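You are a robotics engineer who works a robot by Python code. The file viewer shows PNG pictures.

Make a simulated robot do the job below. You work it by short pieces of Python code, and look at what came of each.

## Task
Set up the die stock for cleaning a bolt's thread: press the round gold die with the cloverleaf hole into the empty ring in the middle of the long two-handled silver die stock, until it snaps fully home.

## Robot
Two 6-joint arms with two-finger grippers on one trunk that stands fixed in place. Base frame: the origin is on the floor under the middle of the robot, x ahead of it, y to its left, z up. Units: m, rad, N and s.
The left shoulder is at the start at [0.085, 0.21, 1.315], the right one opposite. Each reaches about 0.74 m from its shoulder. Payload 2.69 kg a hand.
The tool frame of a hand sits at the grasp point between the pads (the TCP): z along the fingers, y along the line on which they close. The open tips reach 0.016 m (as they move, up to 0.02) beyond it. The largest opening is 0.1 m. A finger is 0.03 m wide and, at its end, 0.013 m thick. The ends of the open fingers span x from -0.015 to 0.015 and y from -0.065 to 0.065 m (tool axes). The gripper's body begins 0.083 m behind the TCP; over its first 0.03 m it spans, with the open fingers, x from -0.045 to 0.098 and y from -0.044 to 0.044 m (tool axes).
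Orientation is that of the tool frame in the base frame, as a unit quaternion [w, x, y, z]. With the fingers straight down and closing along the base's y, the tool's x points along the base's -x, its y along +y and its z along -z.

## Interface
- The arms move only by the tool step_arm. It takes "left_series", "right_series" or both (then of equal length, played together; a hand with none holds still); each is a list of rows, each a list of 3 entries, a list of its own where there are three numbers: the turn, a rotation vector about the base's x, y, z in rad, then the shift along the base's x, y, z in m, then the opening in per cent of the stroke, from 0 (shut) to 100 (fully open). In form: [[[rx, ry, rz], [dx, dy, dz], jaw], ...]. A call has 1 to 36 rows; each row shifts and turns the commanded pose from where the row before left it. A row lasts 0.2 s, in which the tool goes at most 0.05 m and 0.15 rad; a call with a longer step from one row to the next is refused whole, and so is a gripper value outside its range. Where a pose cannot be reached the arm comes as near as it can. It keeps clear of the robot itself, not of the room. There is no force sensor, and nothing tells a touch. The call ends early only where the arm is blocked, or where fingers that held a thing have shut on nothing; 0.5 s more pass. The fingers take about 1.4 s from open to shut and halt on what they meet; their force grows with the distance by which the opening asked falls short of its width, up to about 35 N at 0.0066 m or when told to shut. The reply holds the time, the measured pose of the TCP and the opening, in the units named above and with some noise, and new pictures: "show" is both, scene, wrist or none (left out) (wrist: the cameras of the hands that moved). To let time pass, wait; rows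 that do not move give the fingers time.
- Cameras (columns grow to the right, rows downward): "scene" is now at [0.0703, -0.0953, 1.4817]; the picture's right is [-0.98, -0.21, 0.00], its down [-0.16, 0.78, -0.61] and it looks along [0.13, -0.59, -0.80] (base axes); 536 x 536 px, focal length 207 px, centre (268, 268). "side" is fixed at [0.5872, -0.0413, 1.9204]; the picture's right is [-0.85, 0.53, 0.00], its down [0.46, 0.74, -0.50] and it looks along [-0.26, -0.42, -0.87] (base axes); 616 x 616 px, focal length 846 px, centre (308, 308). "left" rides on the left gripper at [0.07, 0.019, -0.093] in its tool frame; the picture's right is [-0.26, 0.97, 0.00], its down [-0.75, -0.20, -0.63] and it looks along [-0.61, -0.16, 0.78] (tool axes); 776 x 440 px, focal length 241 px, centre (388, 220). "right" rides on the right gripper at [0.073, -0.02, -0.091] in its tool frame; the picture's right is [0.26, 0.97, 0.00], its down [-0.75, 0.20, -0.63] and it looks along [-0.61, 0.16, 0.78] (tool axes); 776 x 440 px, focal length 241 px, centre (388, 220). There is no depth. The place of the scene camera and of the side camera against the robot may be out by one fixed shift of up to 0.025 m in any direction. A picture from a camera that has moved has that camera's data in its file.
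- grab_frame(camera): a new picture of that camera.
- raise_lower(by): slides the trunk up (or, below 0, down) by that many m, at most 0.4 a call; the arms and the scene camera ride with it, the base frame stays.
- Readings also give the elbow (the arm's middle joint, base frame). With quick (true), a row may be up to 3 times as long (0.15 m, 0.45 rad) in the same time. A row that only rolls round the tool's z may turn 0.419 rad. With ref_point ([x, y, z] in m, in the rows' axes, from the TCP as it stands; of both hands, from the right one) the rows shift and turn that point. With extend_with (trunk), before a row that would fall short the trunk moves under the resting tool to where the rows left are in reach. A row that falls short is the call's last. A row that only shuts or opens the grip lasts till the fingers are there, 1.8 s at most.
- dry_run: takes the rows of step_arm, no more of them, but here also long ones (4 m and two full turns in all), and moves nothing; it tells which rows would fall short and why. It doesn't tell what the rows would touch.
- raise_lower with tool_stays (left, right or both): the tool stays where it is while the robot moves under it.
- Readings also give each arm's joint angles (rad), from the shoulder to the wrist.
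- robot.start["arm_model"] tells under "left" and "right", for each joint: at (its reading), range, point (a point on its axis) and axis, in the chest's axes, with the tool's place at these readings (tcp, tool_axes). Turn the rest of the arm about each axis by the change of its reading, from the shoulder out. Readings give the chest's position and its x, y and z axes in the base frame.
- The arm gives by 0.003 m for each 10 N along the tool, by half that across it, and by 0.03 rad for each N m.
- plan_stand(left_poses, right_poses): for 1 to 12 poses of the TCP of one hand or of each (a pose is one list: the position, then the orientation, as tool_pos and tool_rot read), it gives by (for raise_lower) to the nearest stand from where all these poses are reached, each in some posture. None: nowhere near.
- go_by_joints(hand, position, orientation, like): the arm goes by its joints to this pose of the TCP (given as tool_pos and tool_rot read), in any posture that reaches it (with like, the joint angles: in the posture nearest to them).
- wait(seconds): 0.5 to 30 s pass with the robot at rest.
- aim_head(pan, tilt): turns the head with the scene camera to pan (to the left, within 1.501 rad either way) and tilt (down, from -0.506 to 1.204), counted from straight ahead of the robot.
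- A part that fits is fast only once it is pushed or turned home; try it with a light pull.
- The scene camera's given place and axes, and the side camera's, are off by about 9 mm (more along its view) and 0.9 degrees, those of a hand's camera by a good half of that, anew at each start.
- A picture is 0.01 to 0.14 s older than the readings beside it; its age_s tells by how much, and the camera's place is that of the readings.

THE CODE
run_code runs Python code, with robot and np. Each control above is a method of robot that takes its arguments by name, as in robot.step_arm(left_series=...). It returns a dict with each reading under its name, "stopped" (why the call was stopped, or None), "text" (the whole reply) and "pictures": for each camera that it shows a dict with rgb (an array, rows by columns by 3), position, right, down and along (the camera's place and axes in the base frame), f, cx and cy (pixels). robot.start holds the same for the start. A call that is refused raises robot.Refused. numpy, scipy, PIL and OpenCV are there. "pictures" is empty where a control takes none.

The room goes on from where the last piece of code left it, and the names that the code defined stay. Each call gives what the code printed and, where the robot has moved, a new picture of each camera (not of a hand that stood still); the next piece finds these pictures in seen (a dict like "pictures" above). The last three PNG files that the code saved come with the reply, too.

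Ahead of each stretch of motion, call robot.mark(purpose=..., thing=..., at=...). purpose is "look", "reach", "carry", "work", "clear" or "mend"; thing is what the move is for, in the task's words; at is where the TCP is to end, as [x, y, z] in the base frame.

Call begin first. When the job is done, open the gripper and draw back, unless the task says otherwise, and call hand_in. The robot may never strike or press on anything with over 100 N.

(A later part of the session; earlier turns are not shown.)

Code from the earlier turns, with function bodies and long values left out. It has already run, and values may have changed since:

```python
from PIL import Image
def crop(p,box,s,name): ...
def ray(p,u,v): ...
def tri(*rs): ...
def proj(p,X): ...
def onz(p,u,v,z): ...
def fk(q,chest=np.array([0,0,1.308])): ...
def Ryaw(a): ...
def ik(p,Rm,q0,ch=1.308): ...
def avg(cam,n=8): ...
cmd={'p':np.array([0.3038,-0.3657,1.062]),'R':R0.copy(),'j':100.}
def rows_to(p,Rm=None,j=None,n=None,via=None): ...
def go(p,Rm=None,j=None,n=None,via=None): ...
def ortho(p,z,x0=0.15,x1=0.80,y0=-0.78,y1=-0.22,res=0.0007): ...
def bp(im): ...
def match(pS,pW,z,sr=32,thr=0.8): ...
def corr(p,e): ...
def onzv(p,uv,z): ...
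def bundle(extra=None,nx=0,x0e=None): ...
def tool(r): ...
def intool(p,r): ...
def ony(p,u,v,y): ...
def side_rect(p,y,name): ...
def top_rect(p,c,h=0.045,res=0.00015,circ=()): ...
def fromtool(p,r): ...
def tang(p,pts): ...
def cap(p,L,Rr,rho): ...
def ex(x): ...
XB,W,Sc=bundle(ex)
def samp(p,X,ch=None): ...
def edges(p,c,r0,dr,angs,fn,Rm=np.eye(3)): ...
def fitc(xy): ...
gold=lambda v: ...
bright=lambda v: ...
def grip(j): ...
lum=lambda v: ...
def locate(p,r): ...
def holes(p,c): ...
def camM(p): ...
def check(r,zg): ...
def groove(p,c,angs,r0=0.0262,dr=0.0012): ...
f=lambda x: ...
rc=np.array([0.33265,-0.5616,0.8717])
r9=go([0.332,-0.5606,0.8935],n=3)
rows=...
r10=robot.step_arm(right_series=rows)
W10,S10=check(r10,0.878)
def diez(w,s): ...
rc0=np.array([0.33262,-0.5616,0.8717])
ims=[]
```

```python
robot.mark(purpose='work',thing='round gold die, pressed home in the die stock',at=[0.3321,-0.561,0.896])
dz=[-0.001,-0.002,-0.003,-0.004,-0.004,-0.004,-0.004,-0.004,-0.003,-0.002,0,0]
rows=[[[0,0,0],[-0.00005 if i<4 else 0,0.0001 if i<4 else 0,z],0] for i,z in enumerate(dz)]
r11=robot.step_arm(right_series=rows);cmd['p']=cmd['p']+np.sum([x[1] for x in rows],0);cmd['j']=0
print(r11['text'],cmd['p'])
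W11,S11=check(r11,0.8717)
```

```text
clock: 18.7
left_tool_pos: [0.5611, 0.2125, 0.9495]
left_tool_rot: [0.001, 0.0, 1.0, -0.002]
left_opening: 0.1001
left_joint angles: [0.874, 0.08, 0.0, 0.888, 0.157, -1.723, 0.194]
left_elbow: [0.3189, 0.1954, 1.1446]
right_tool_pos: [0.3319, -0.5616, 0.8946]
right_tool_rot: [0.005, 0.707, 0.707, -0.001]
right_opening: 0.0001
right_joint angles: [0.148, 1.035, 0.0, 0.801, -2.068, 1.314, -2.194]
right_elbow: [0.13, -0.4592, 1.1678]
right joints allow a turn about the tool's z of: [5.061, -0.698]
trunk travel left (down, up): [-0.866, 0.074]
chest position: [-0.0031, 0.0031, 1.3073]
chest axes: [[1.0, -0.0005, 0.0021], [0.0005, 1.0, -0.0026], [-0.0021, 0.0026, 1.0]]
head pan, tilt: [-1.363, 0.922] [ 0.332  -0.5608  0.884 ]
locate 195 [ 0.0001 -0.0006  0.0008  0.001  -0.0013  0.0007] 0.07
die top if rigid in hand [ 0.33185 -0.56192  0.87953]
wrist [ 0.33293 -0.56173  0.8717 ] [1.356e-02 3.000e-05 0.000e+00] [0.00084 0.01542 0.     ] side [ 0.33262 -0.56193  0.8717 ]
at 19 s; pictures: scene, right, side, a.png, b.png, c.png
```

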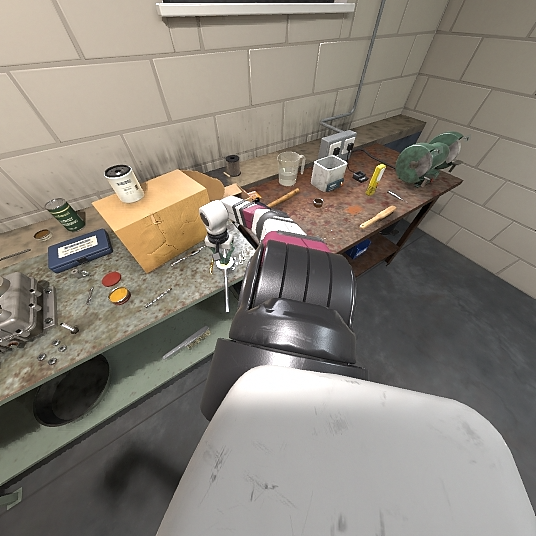

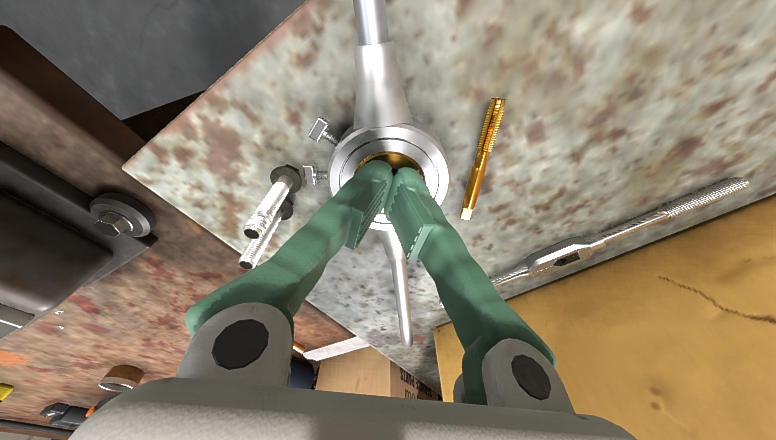

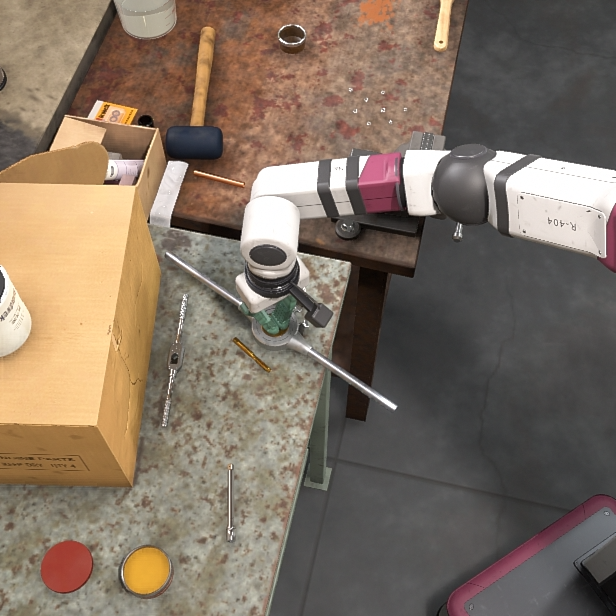

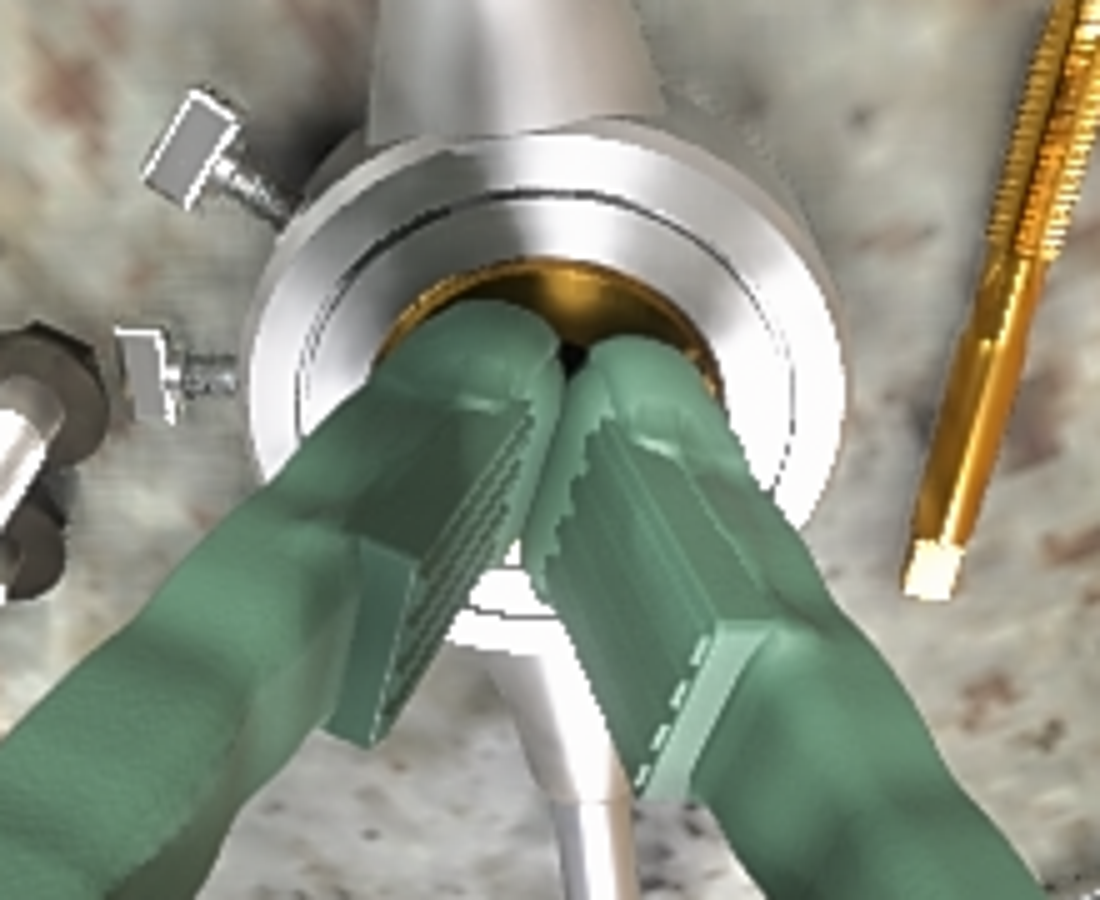

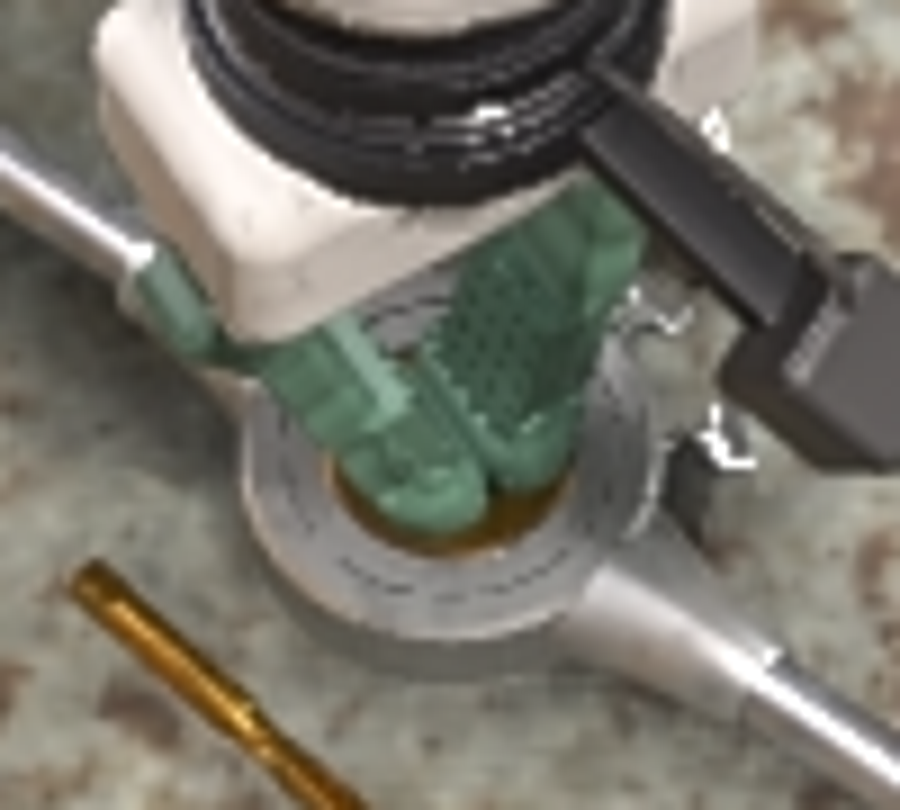

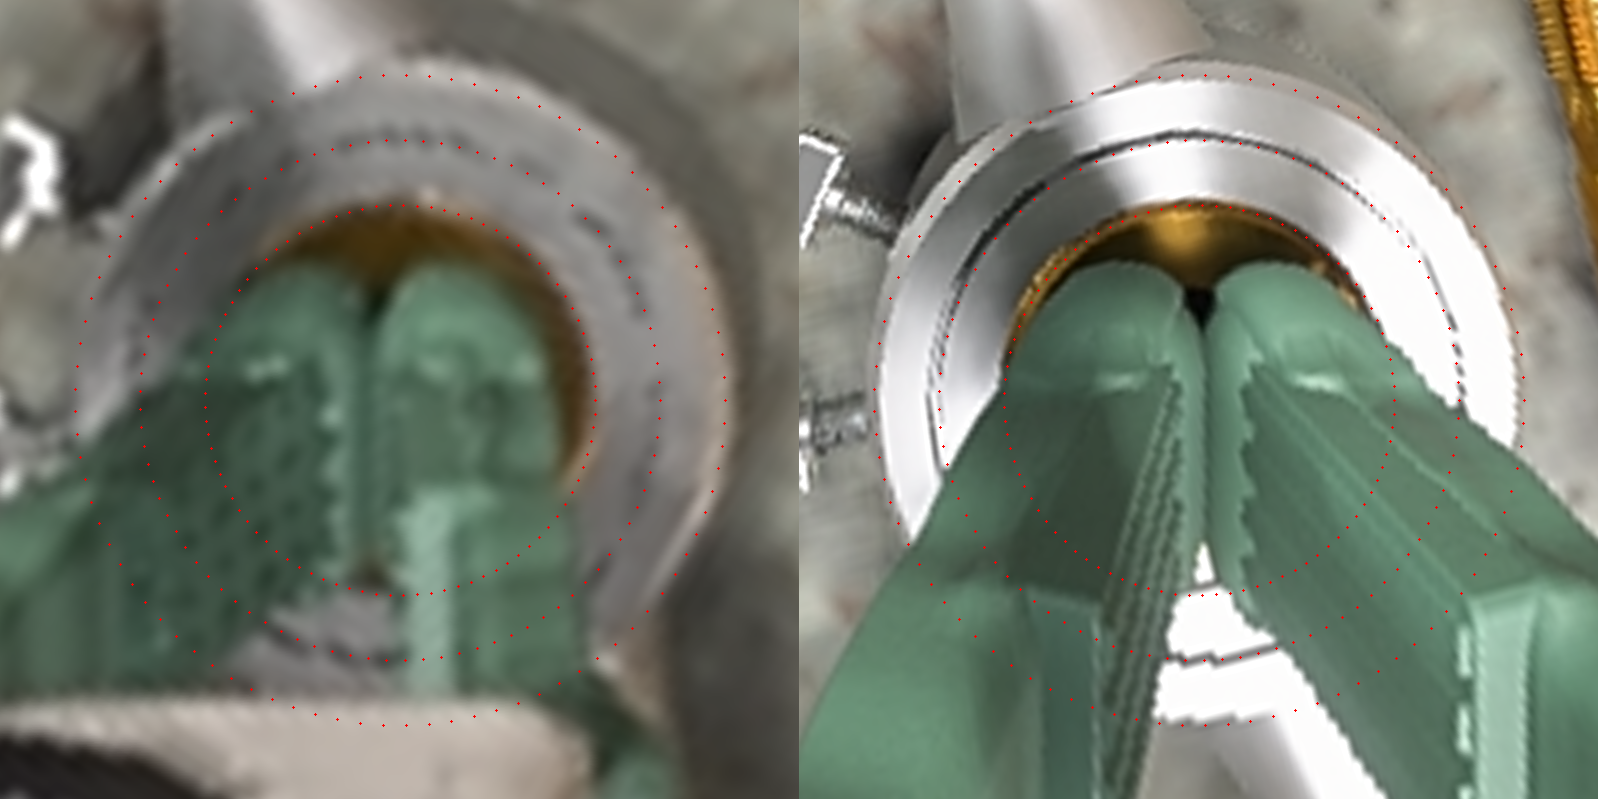

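```python
rows=[[[0,0,0],[0,0,z],0] for z in (-0.002,-0.0025,-0.0015,0)]
r12=robot.step_arm(right_series=rows);cmd['p']=cmd['p']+np.sum([x[1] for x in rows],0)
print(r12['stopped'],r12['right_tool_pos'],r12['right_tool_rot'],r12['chest position'],cmd['p'])
W12,S12=check(r12,0.8717)
```

```text
None [0.3319, -0.5616, 0.8945] [0.006, 0.707, 0.707, -0.003] [-0.0053, 0.0046, 1.3089] [ 0.332  -0.5608  0.878 ]
locate 194 [-0.0003 -0.0007  0.0007  0.0004 -0.0011  0.0006] 0.08
die top if rigid in hand [ 0.33182 -0.56189  0.87948]
wrist [ 0.33301 -0.56181  0.8717 ] [0.01281 0.00015 0.     ] [0.00069 0.01521 0.     ] side [ 0.33227 -0.56148  0.8717 ]
at 20 s; pictures: scene, side, a.png, b.png, c.png
```

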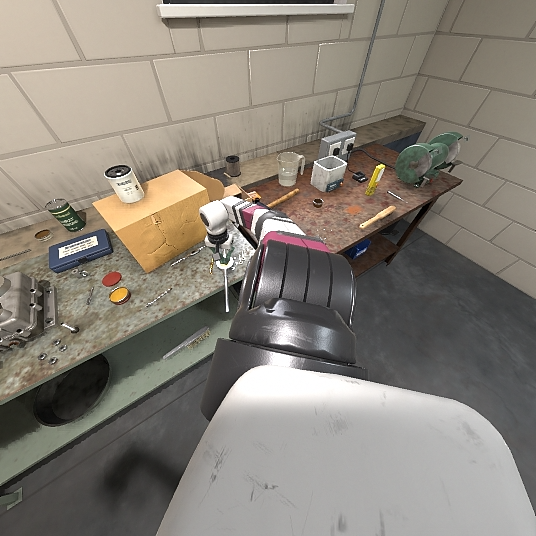

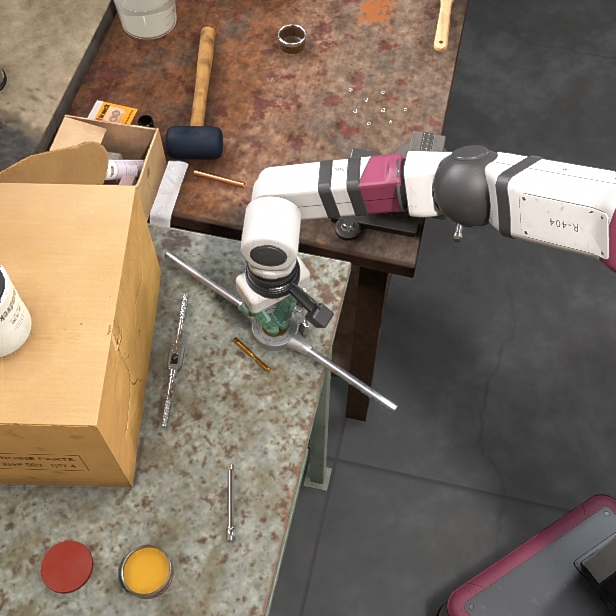

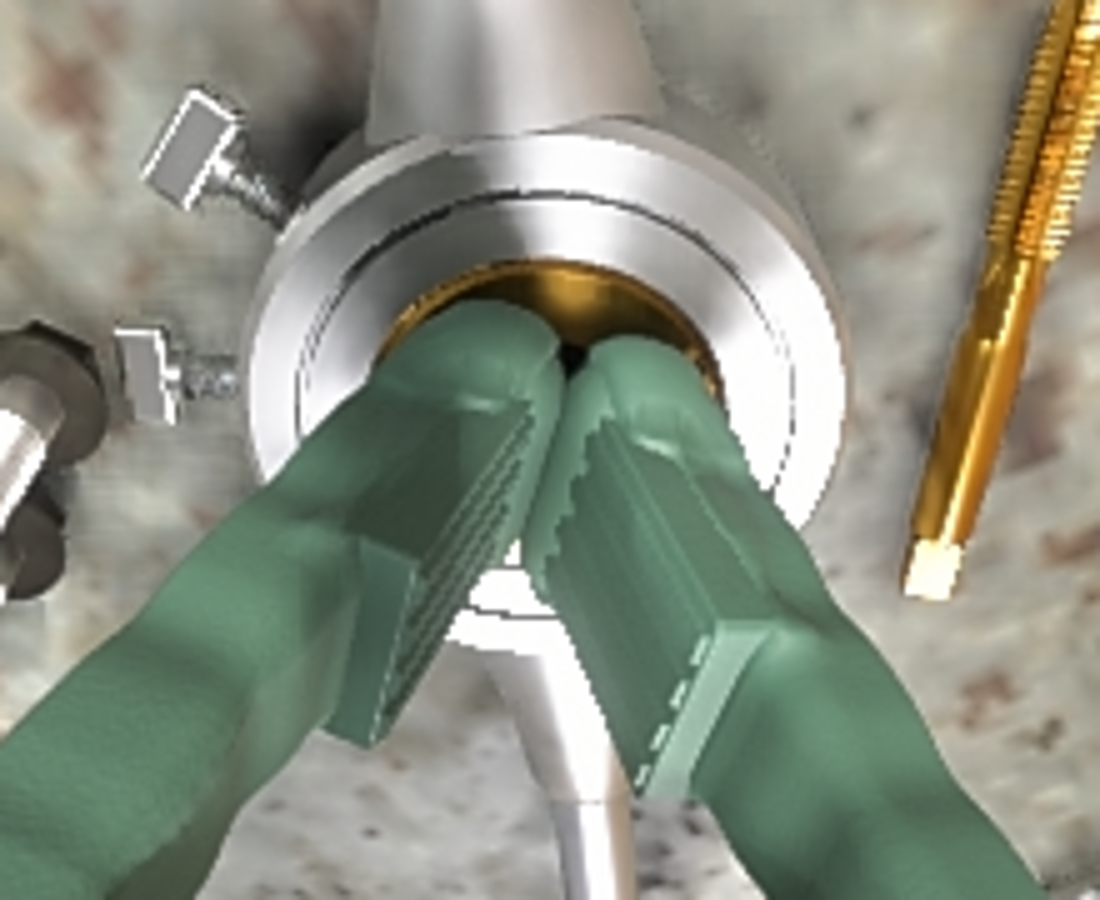

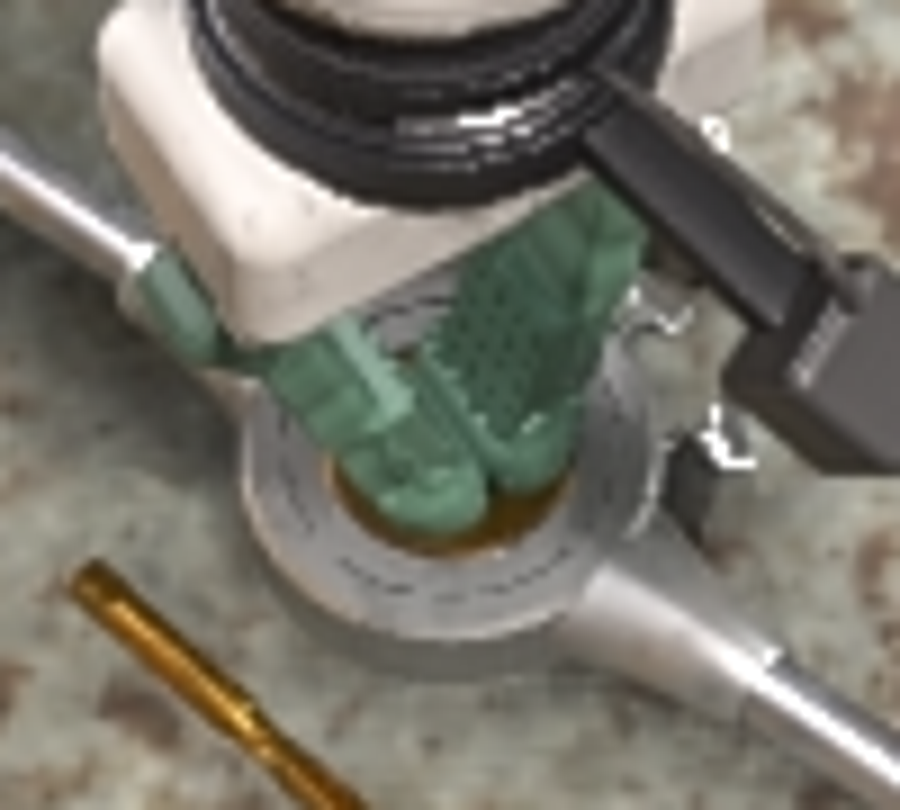

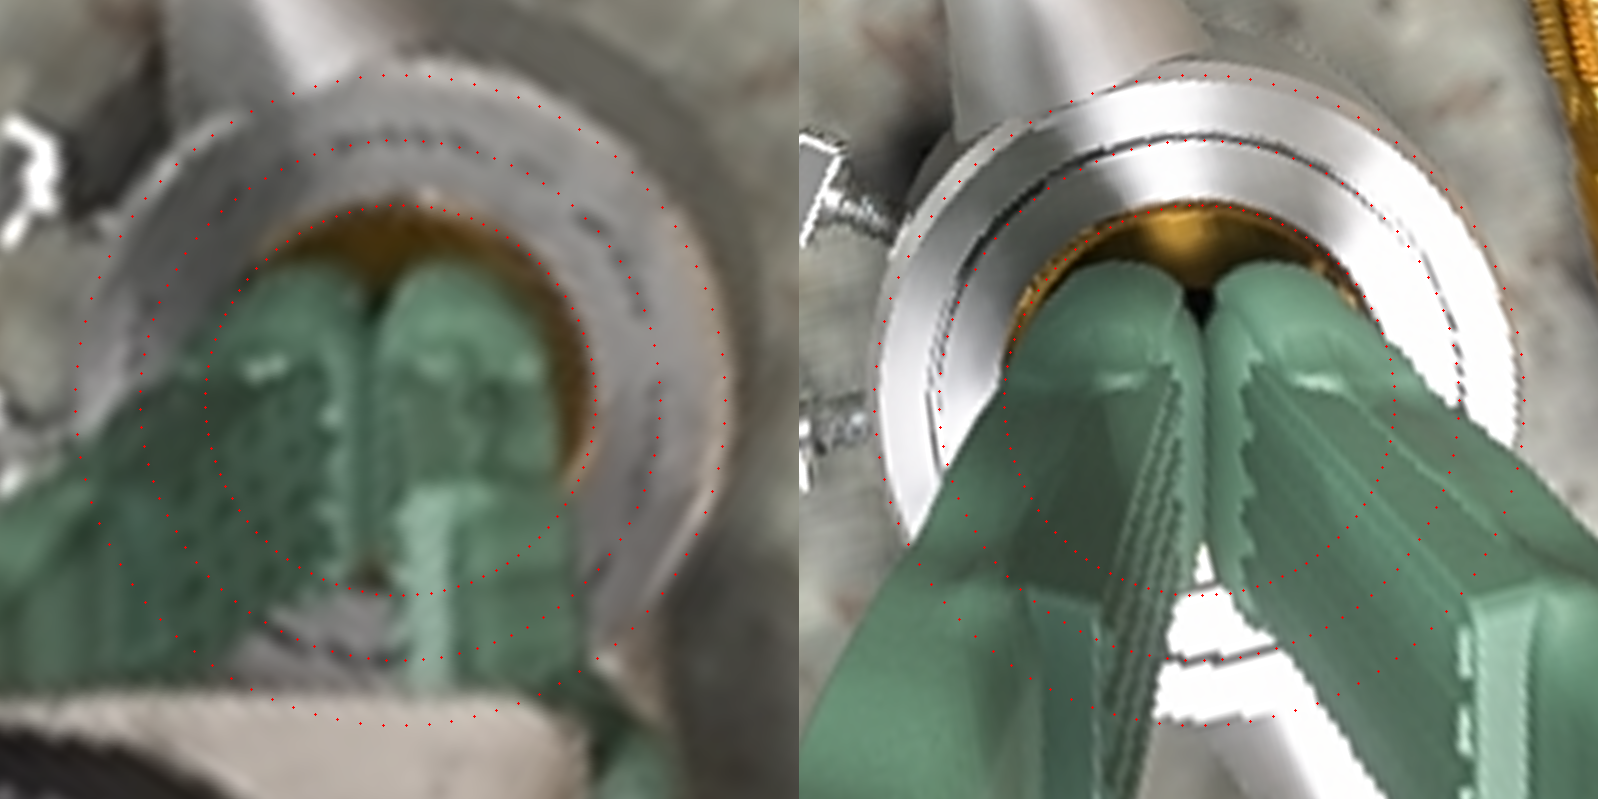

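```python
robot.mark(purpose='clear',thing='die stock with the die',at=[0.332,-0.5608,1.0])
rows,new=rows_to([0.332,-0.5608,1.0],n=10)
for x,j in zip(rows,[0,0,0,15,35,60,85,100,100,100]): x[2]=j
r13=robot.step_arm(right_series=rows);cmd.update(new);cmd['j']=100
print(r13['stopped'],r13['right_tool_pos'],r13['right_opening'])
W13,S13=check(r13,0.8717);diez(W13,S13)
```

```text
None [0.3308, -0.561, 1.0008] 0.0994
locate 344 [ 0.0013 -0.0001 -0.0001  0.0021 -0.0018 -0.002 ] 0.06
die top if rigid in hand [ 0.33174 -0.56079  0.9867 ]
wrist [ 0.33232 -0.56116  0.8717 ] [ 0.01419 -0.00017  0.     ] [0.00018 0.01415 0.     ] side [ 0.33239 -0.56117  0.8717 ]
groove (array([ 0.33242, -0.56162,  0.02625]), 0.131)
wrist [ 0.33232 -0.56117  0.8717 ] [ 0.0142  -0.00019  0.     ] [0.00019 0.01416 0.     ] side [ 0.3324  -0.56117  0.8717 ]
tri (array([ 0.3323, -0.5612,  0.8715]), [0.0, 0.0])
bore (array([ 0.33233, -0.5612 ,  0.01958]), 0.055)
at 22 s; pictures: scene, right, left, side, a.png, b.png, c.png
```

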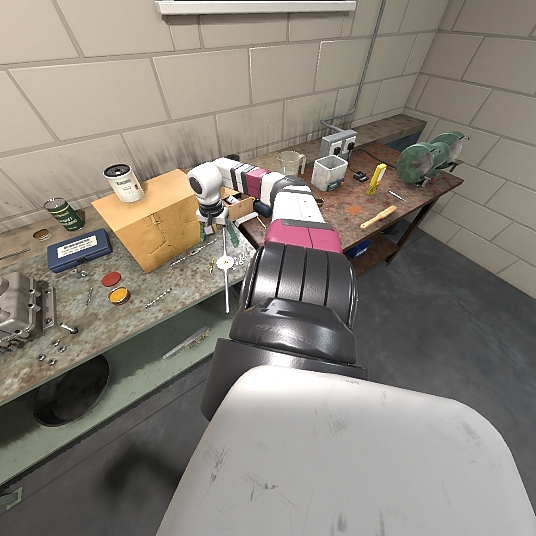

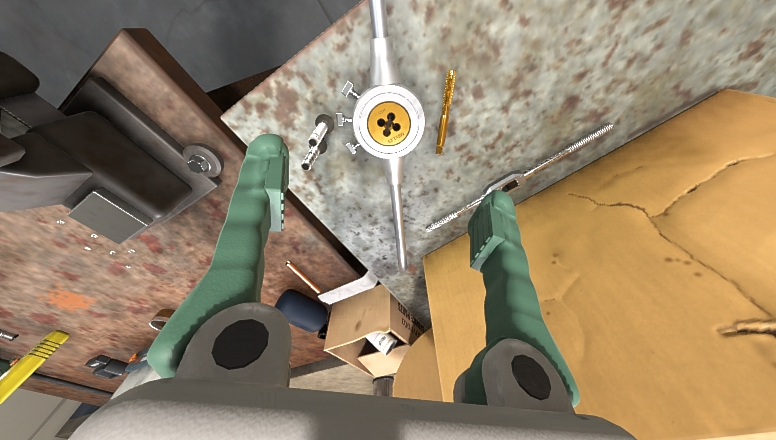

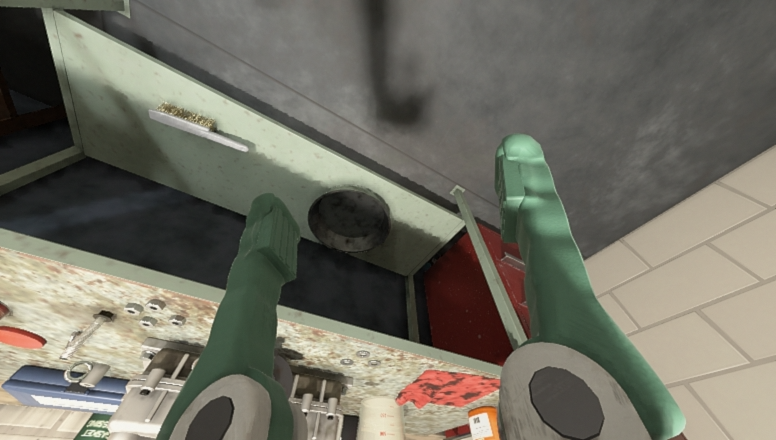

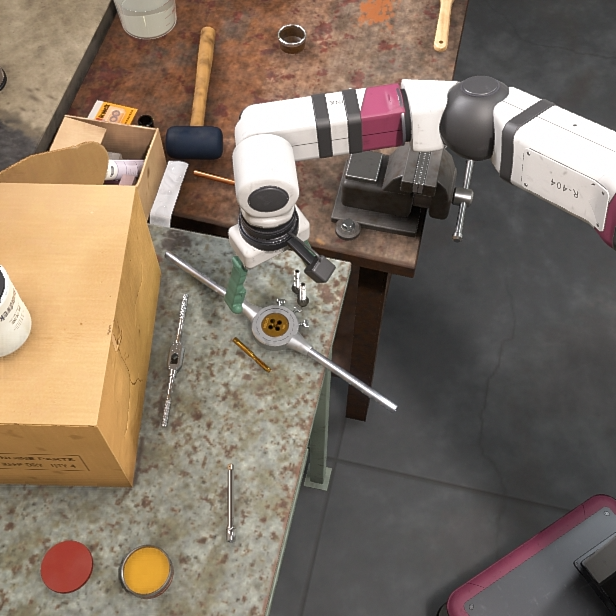

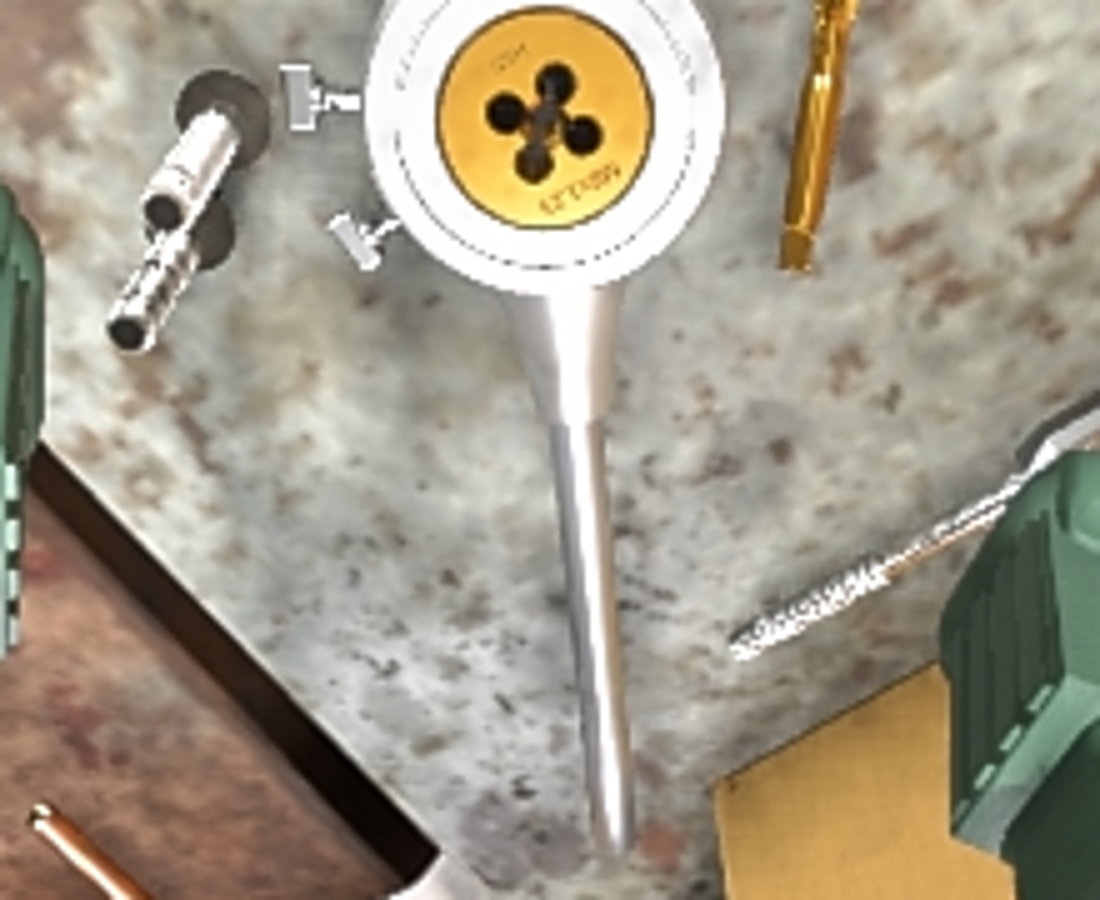

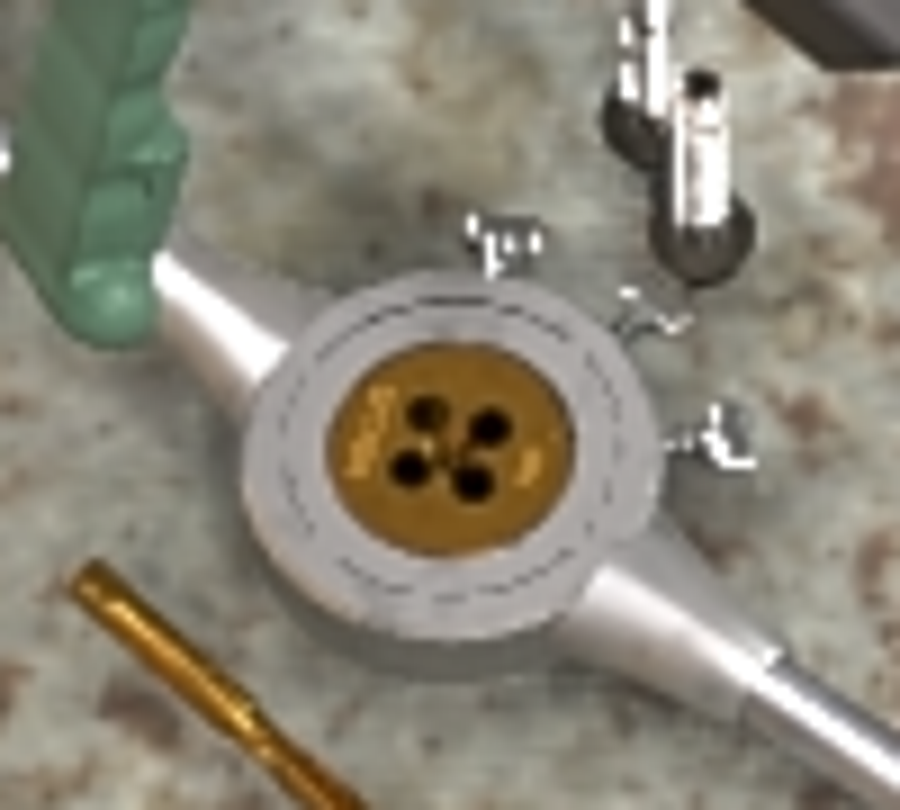

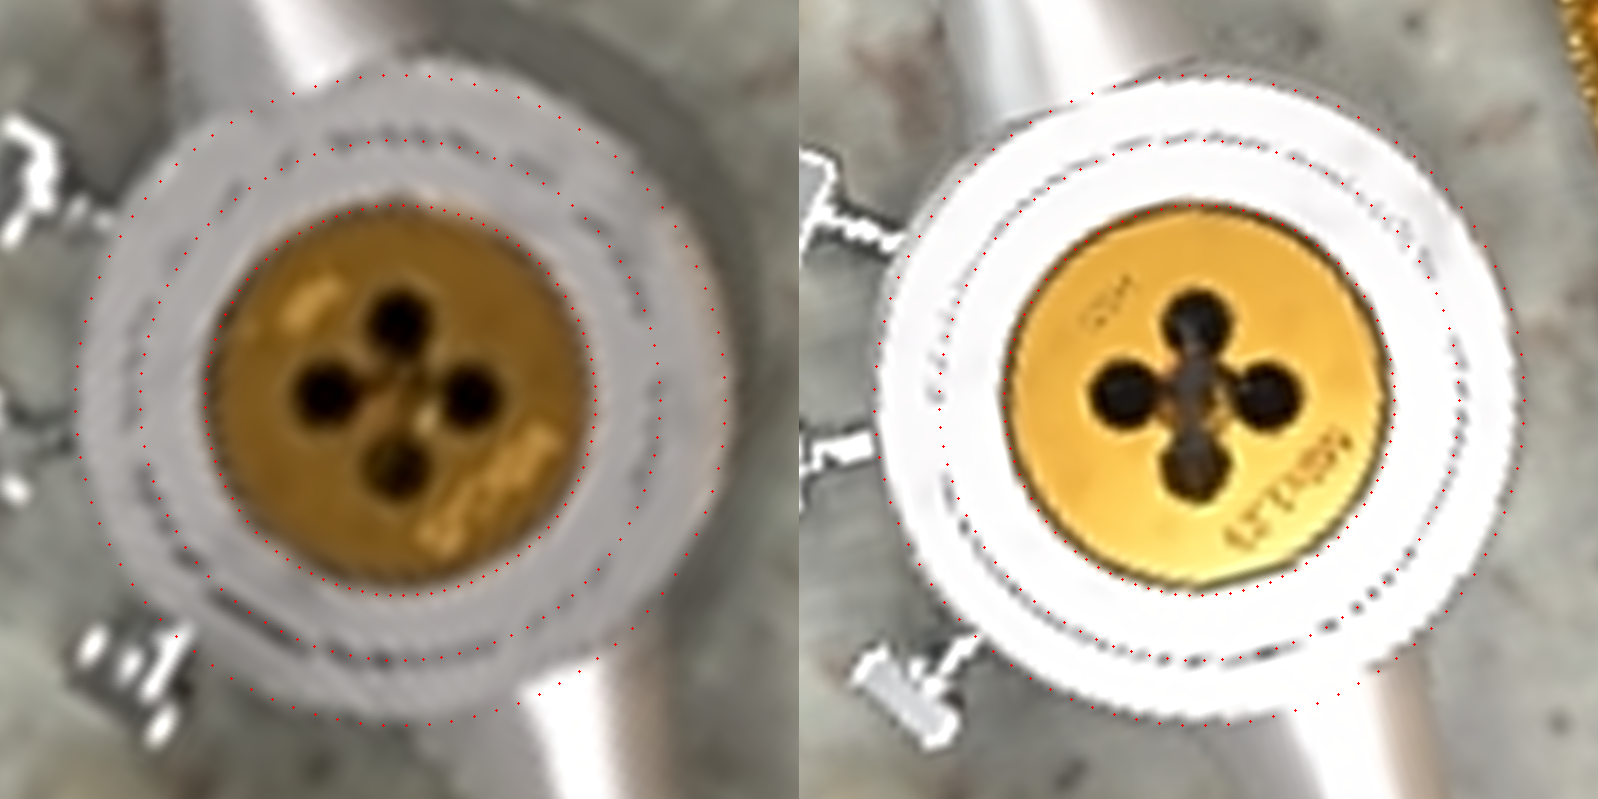

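Request:
hand_in()

```text
Handed in.
```

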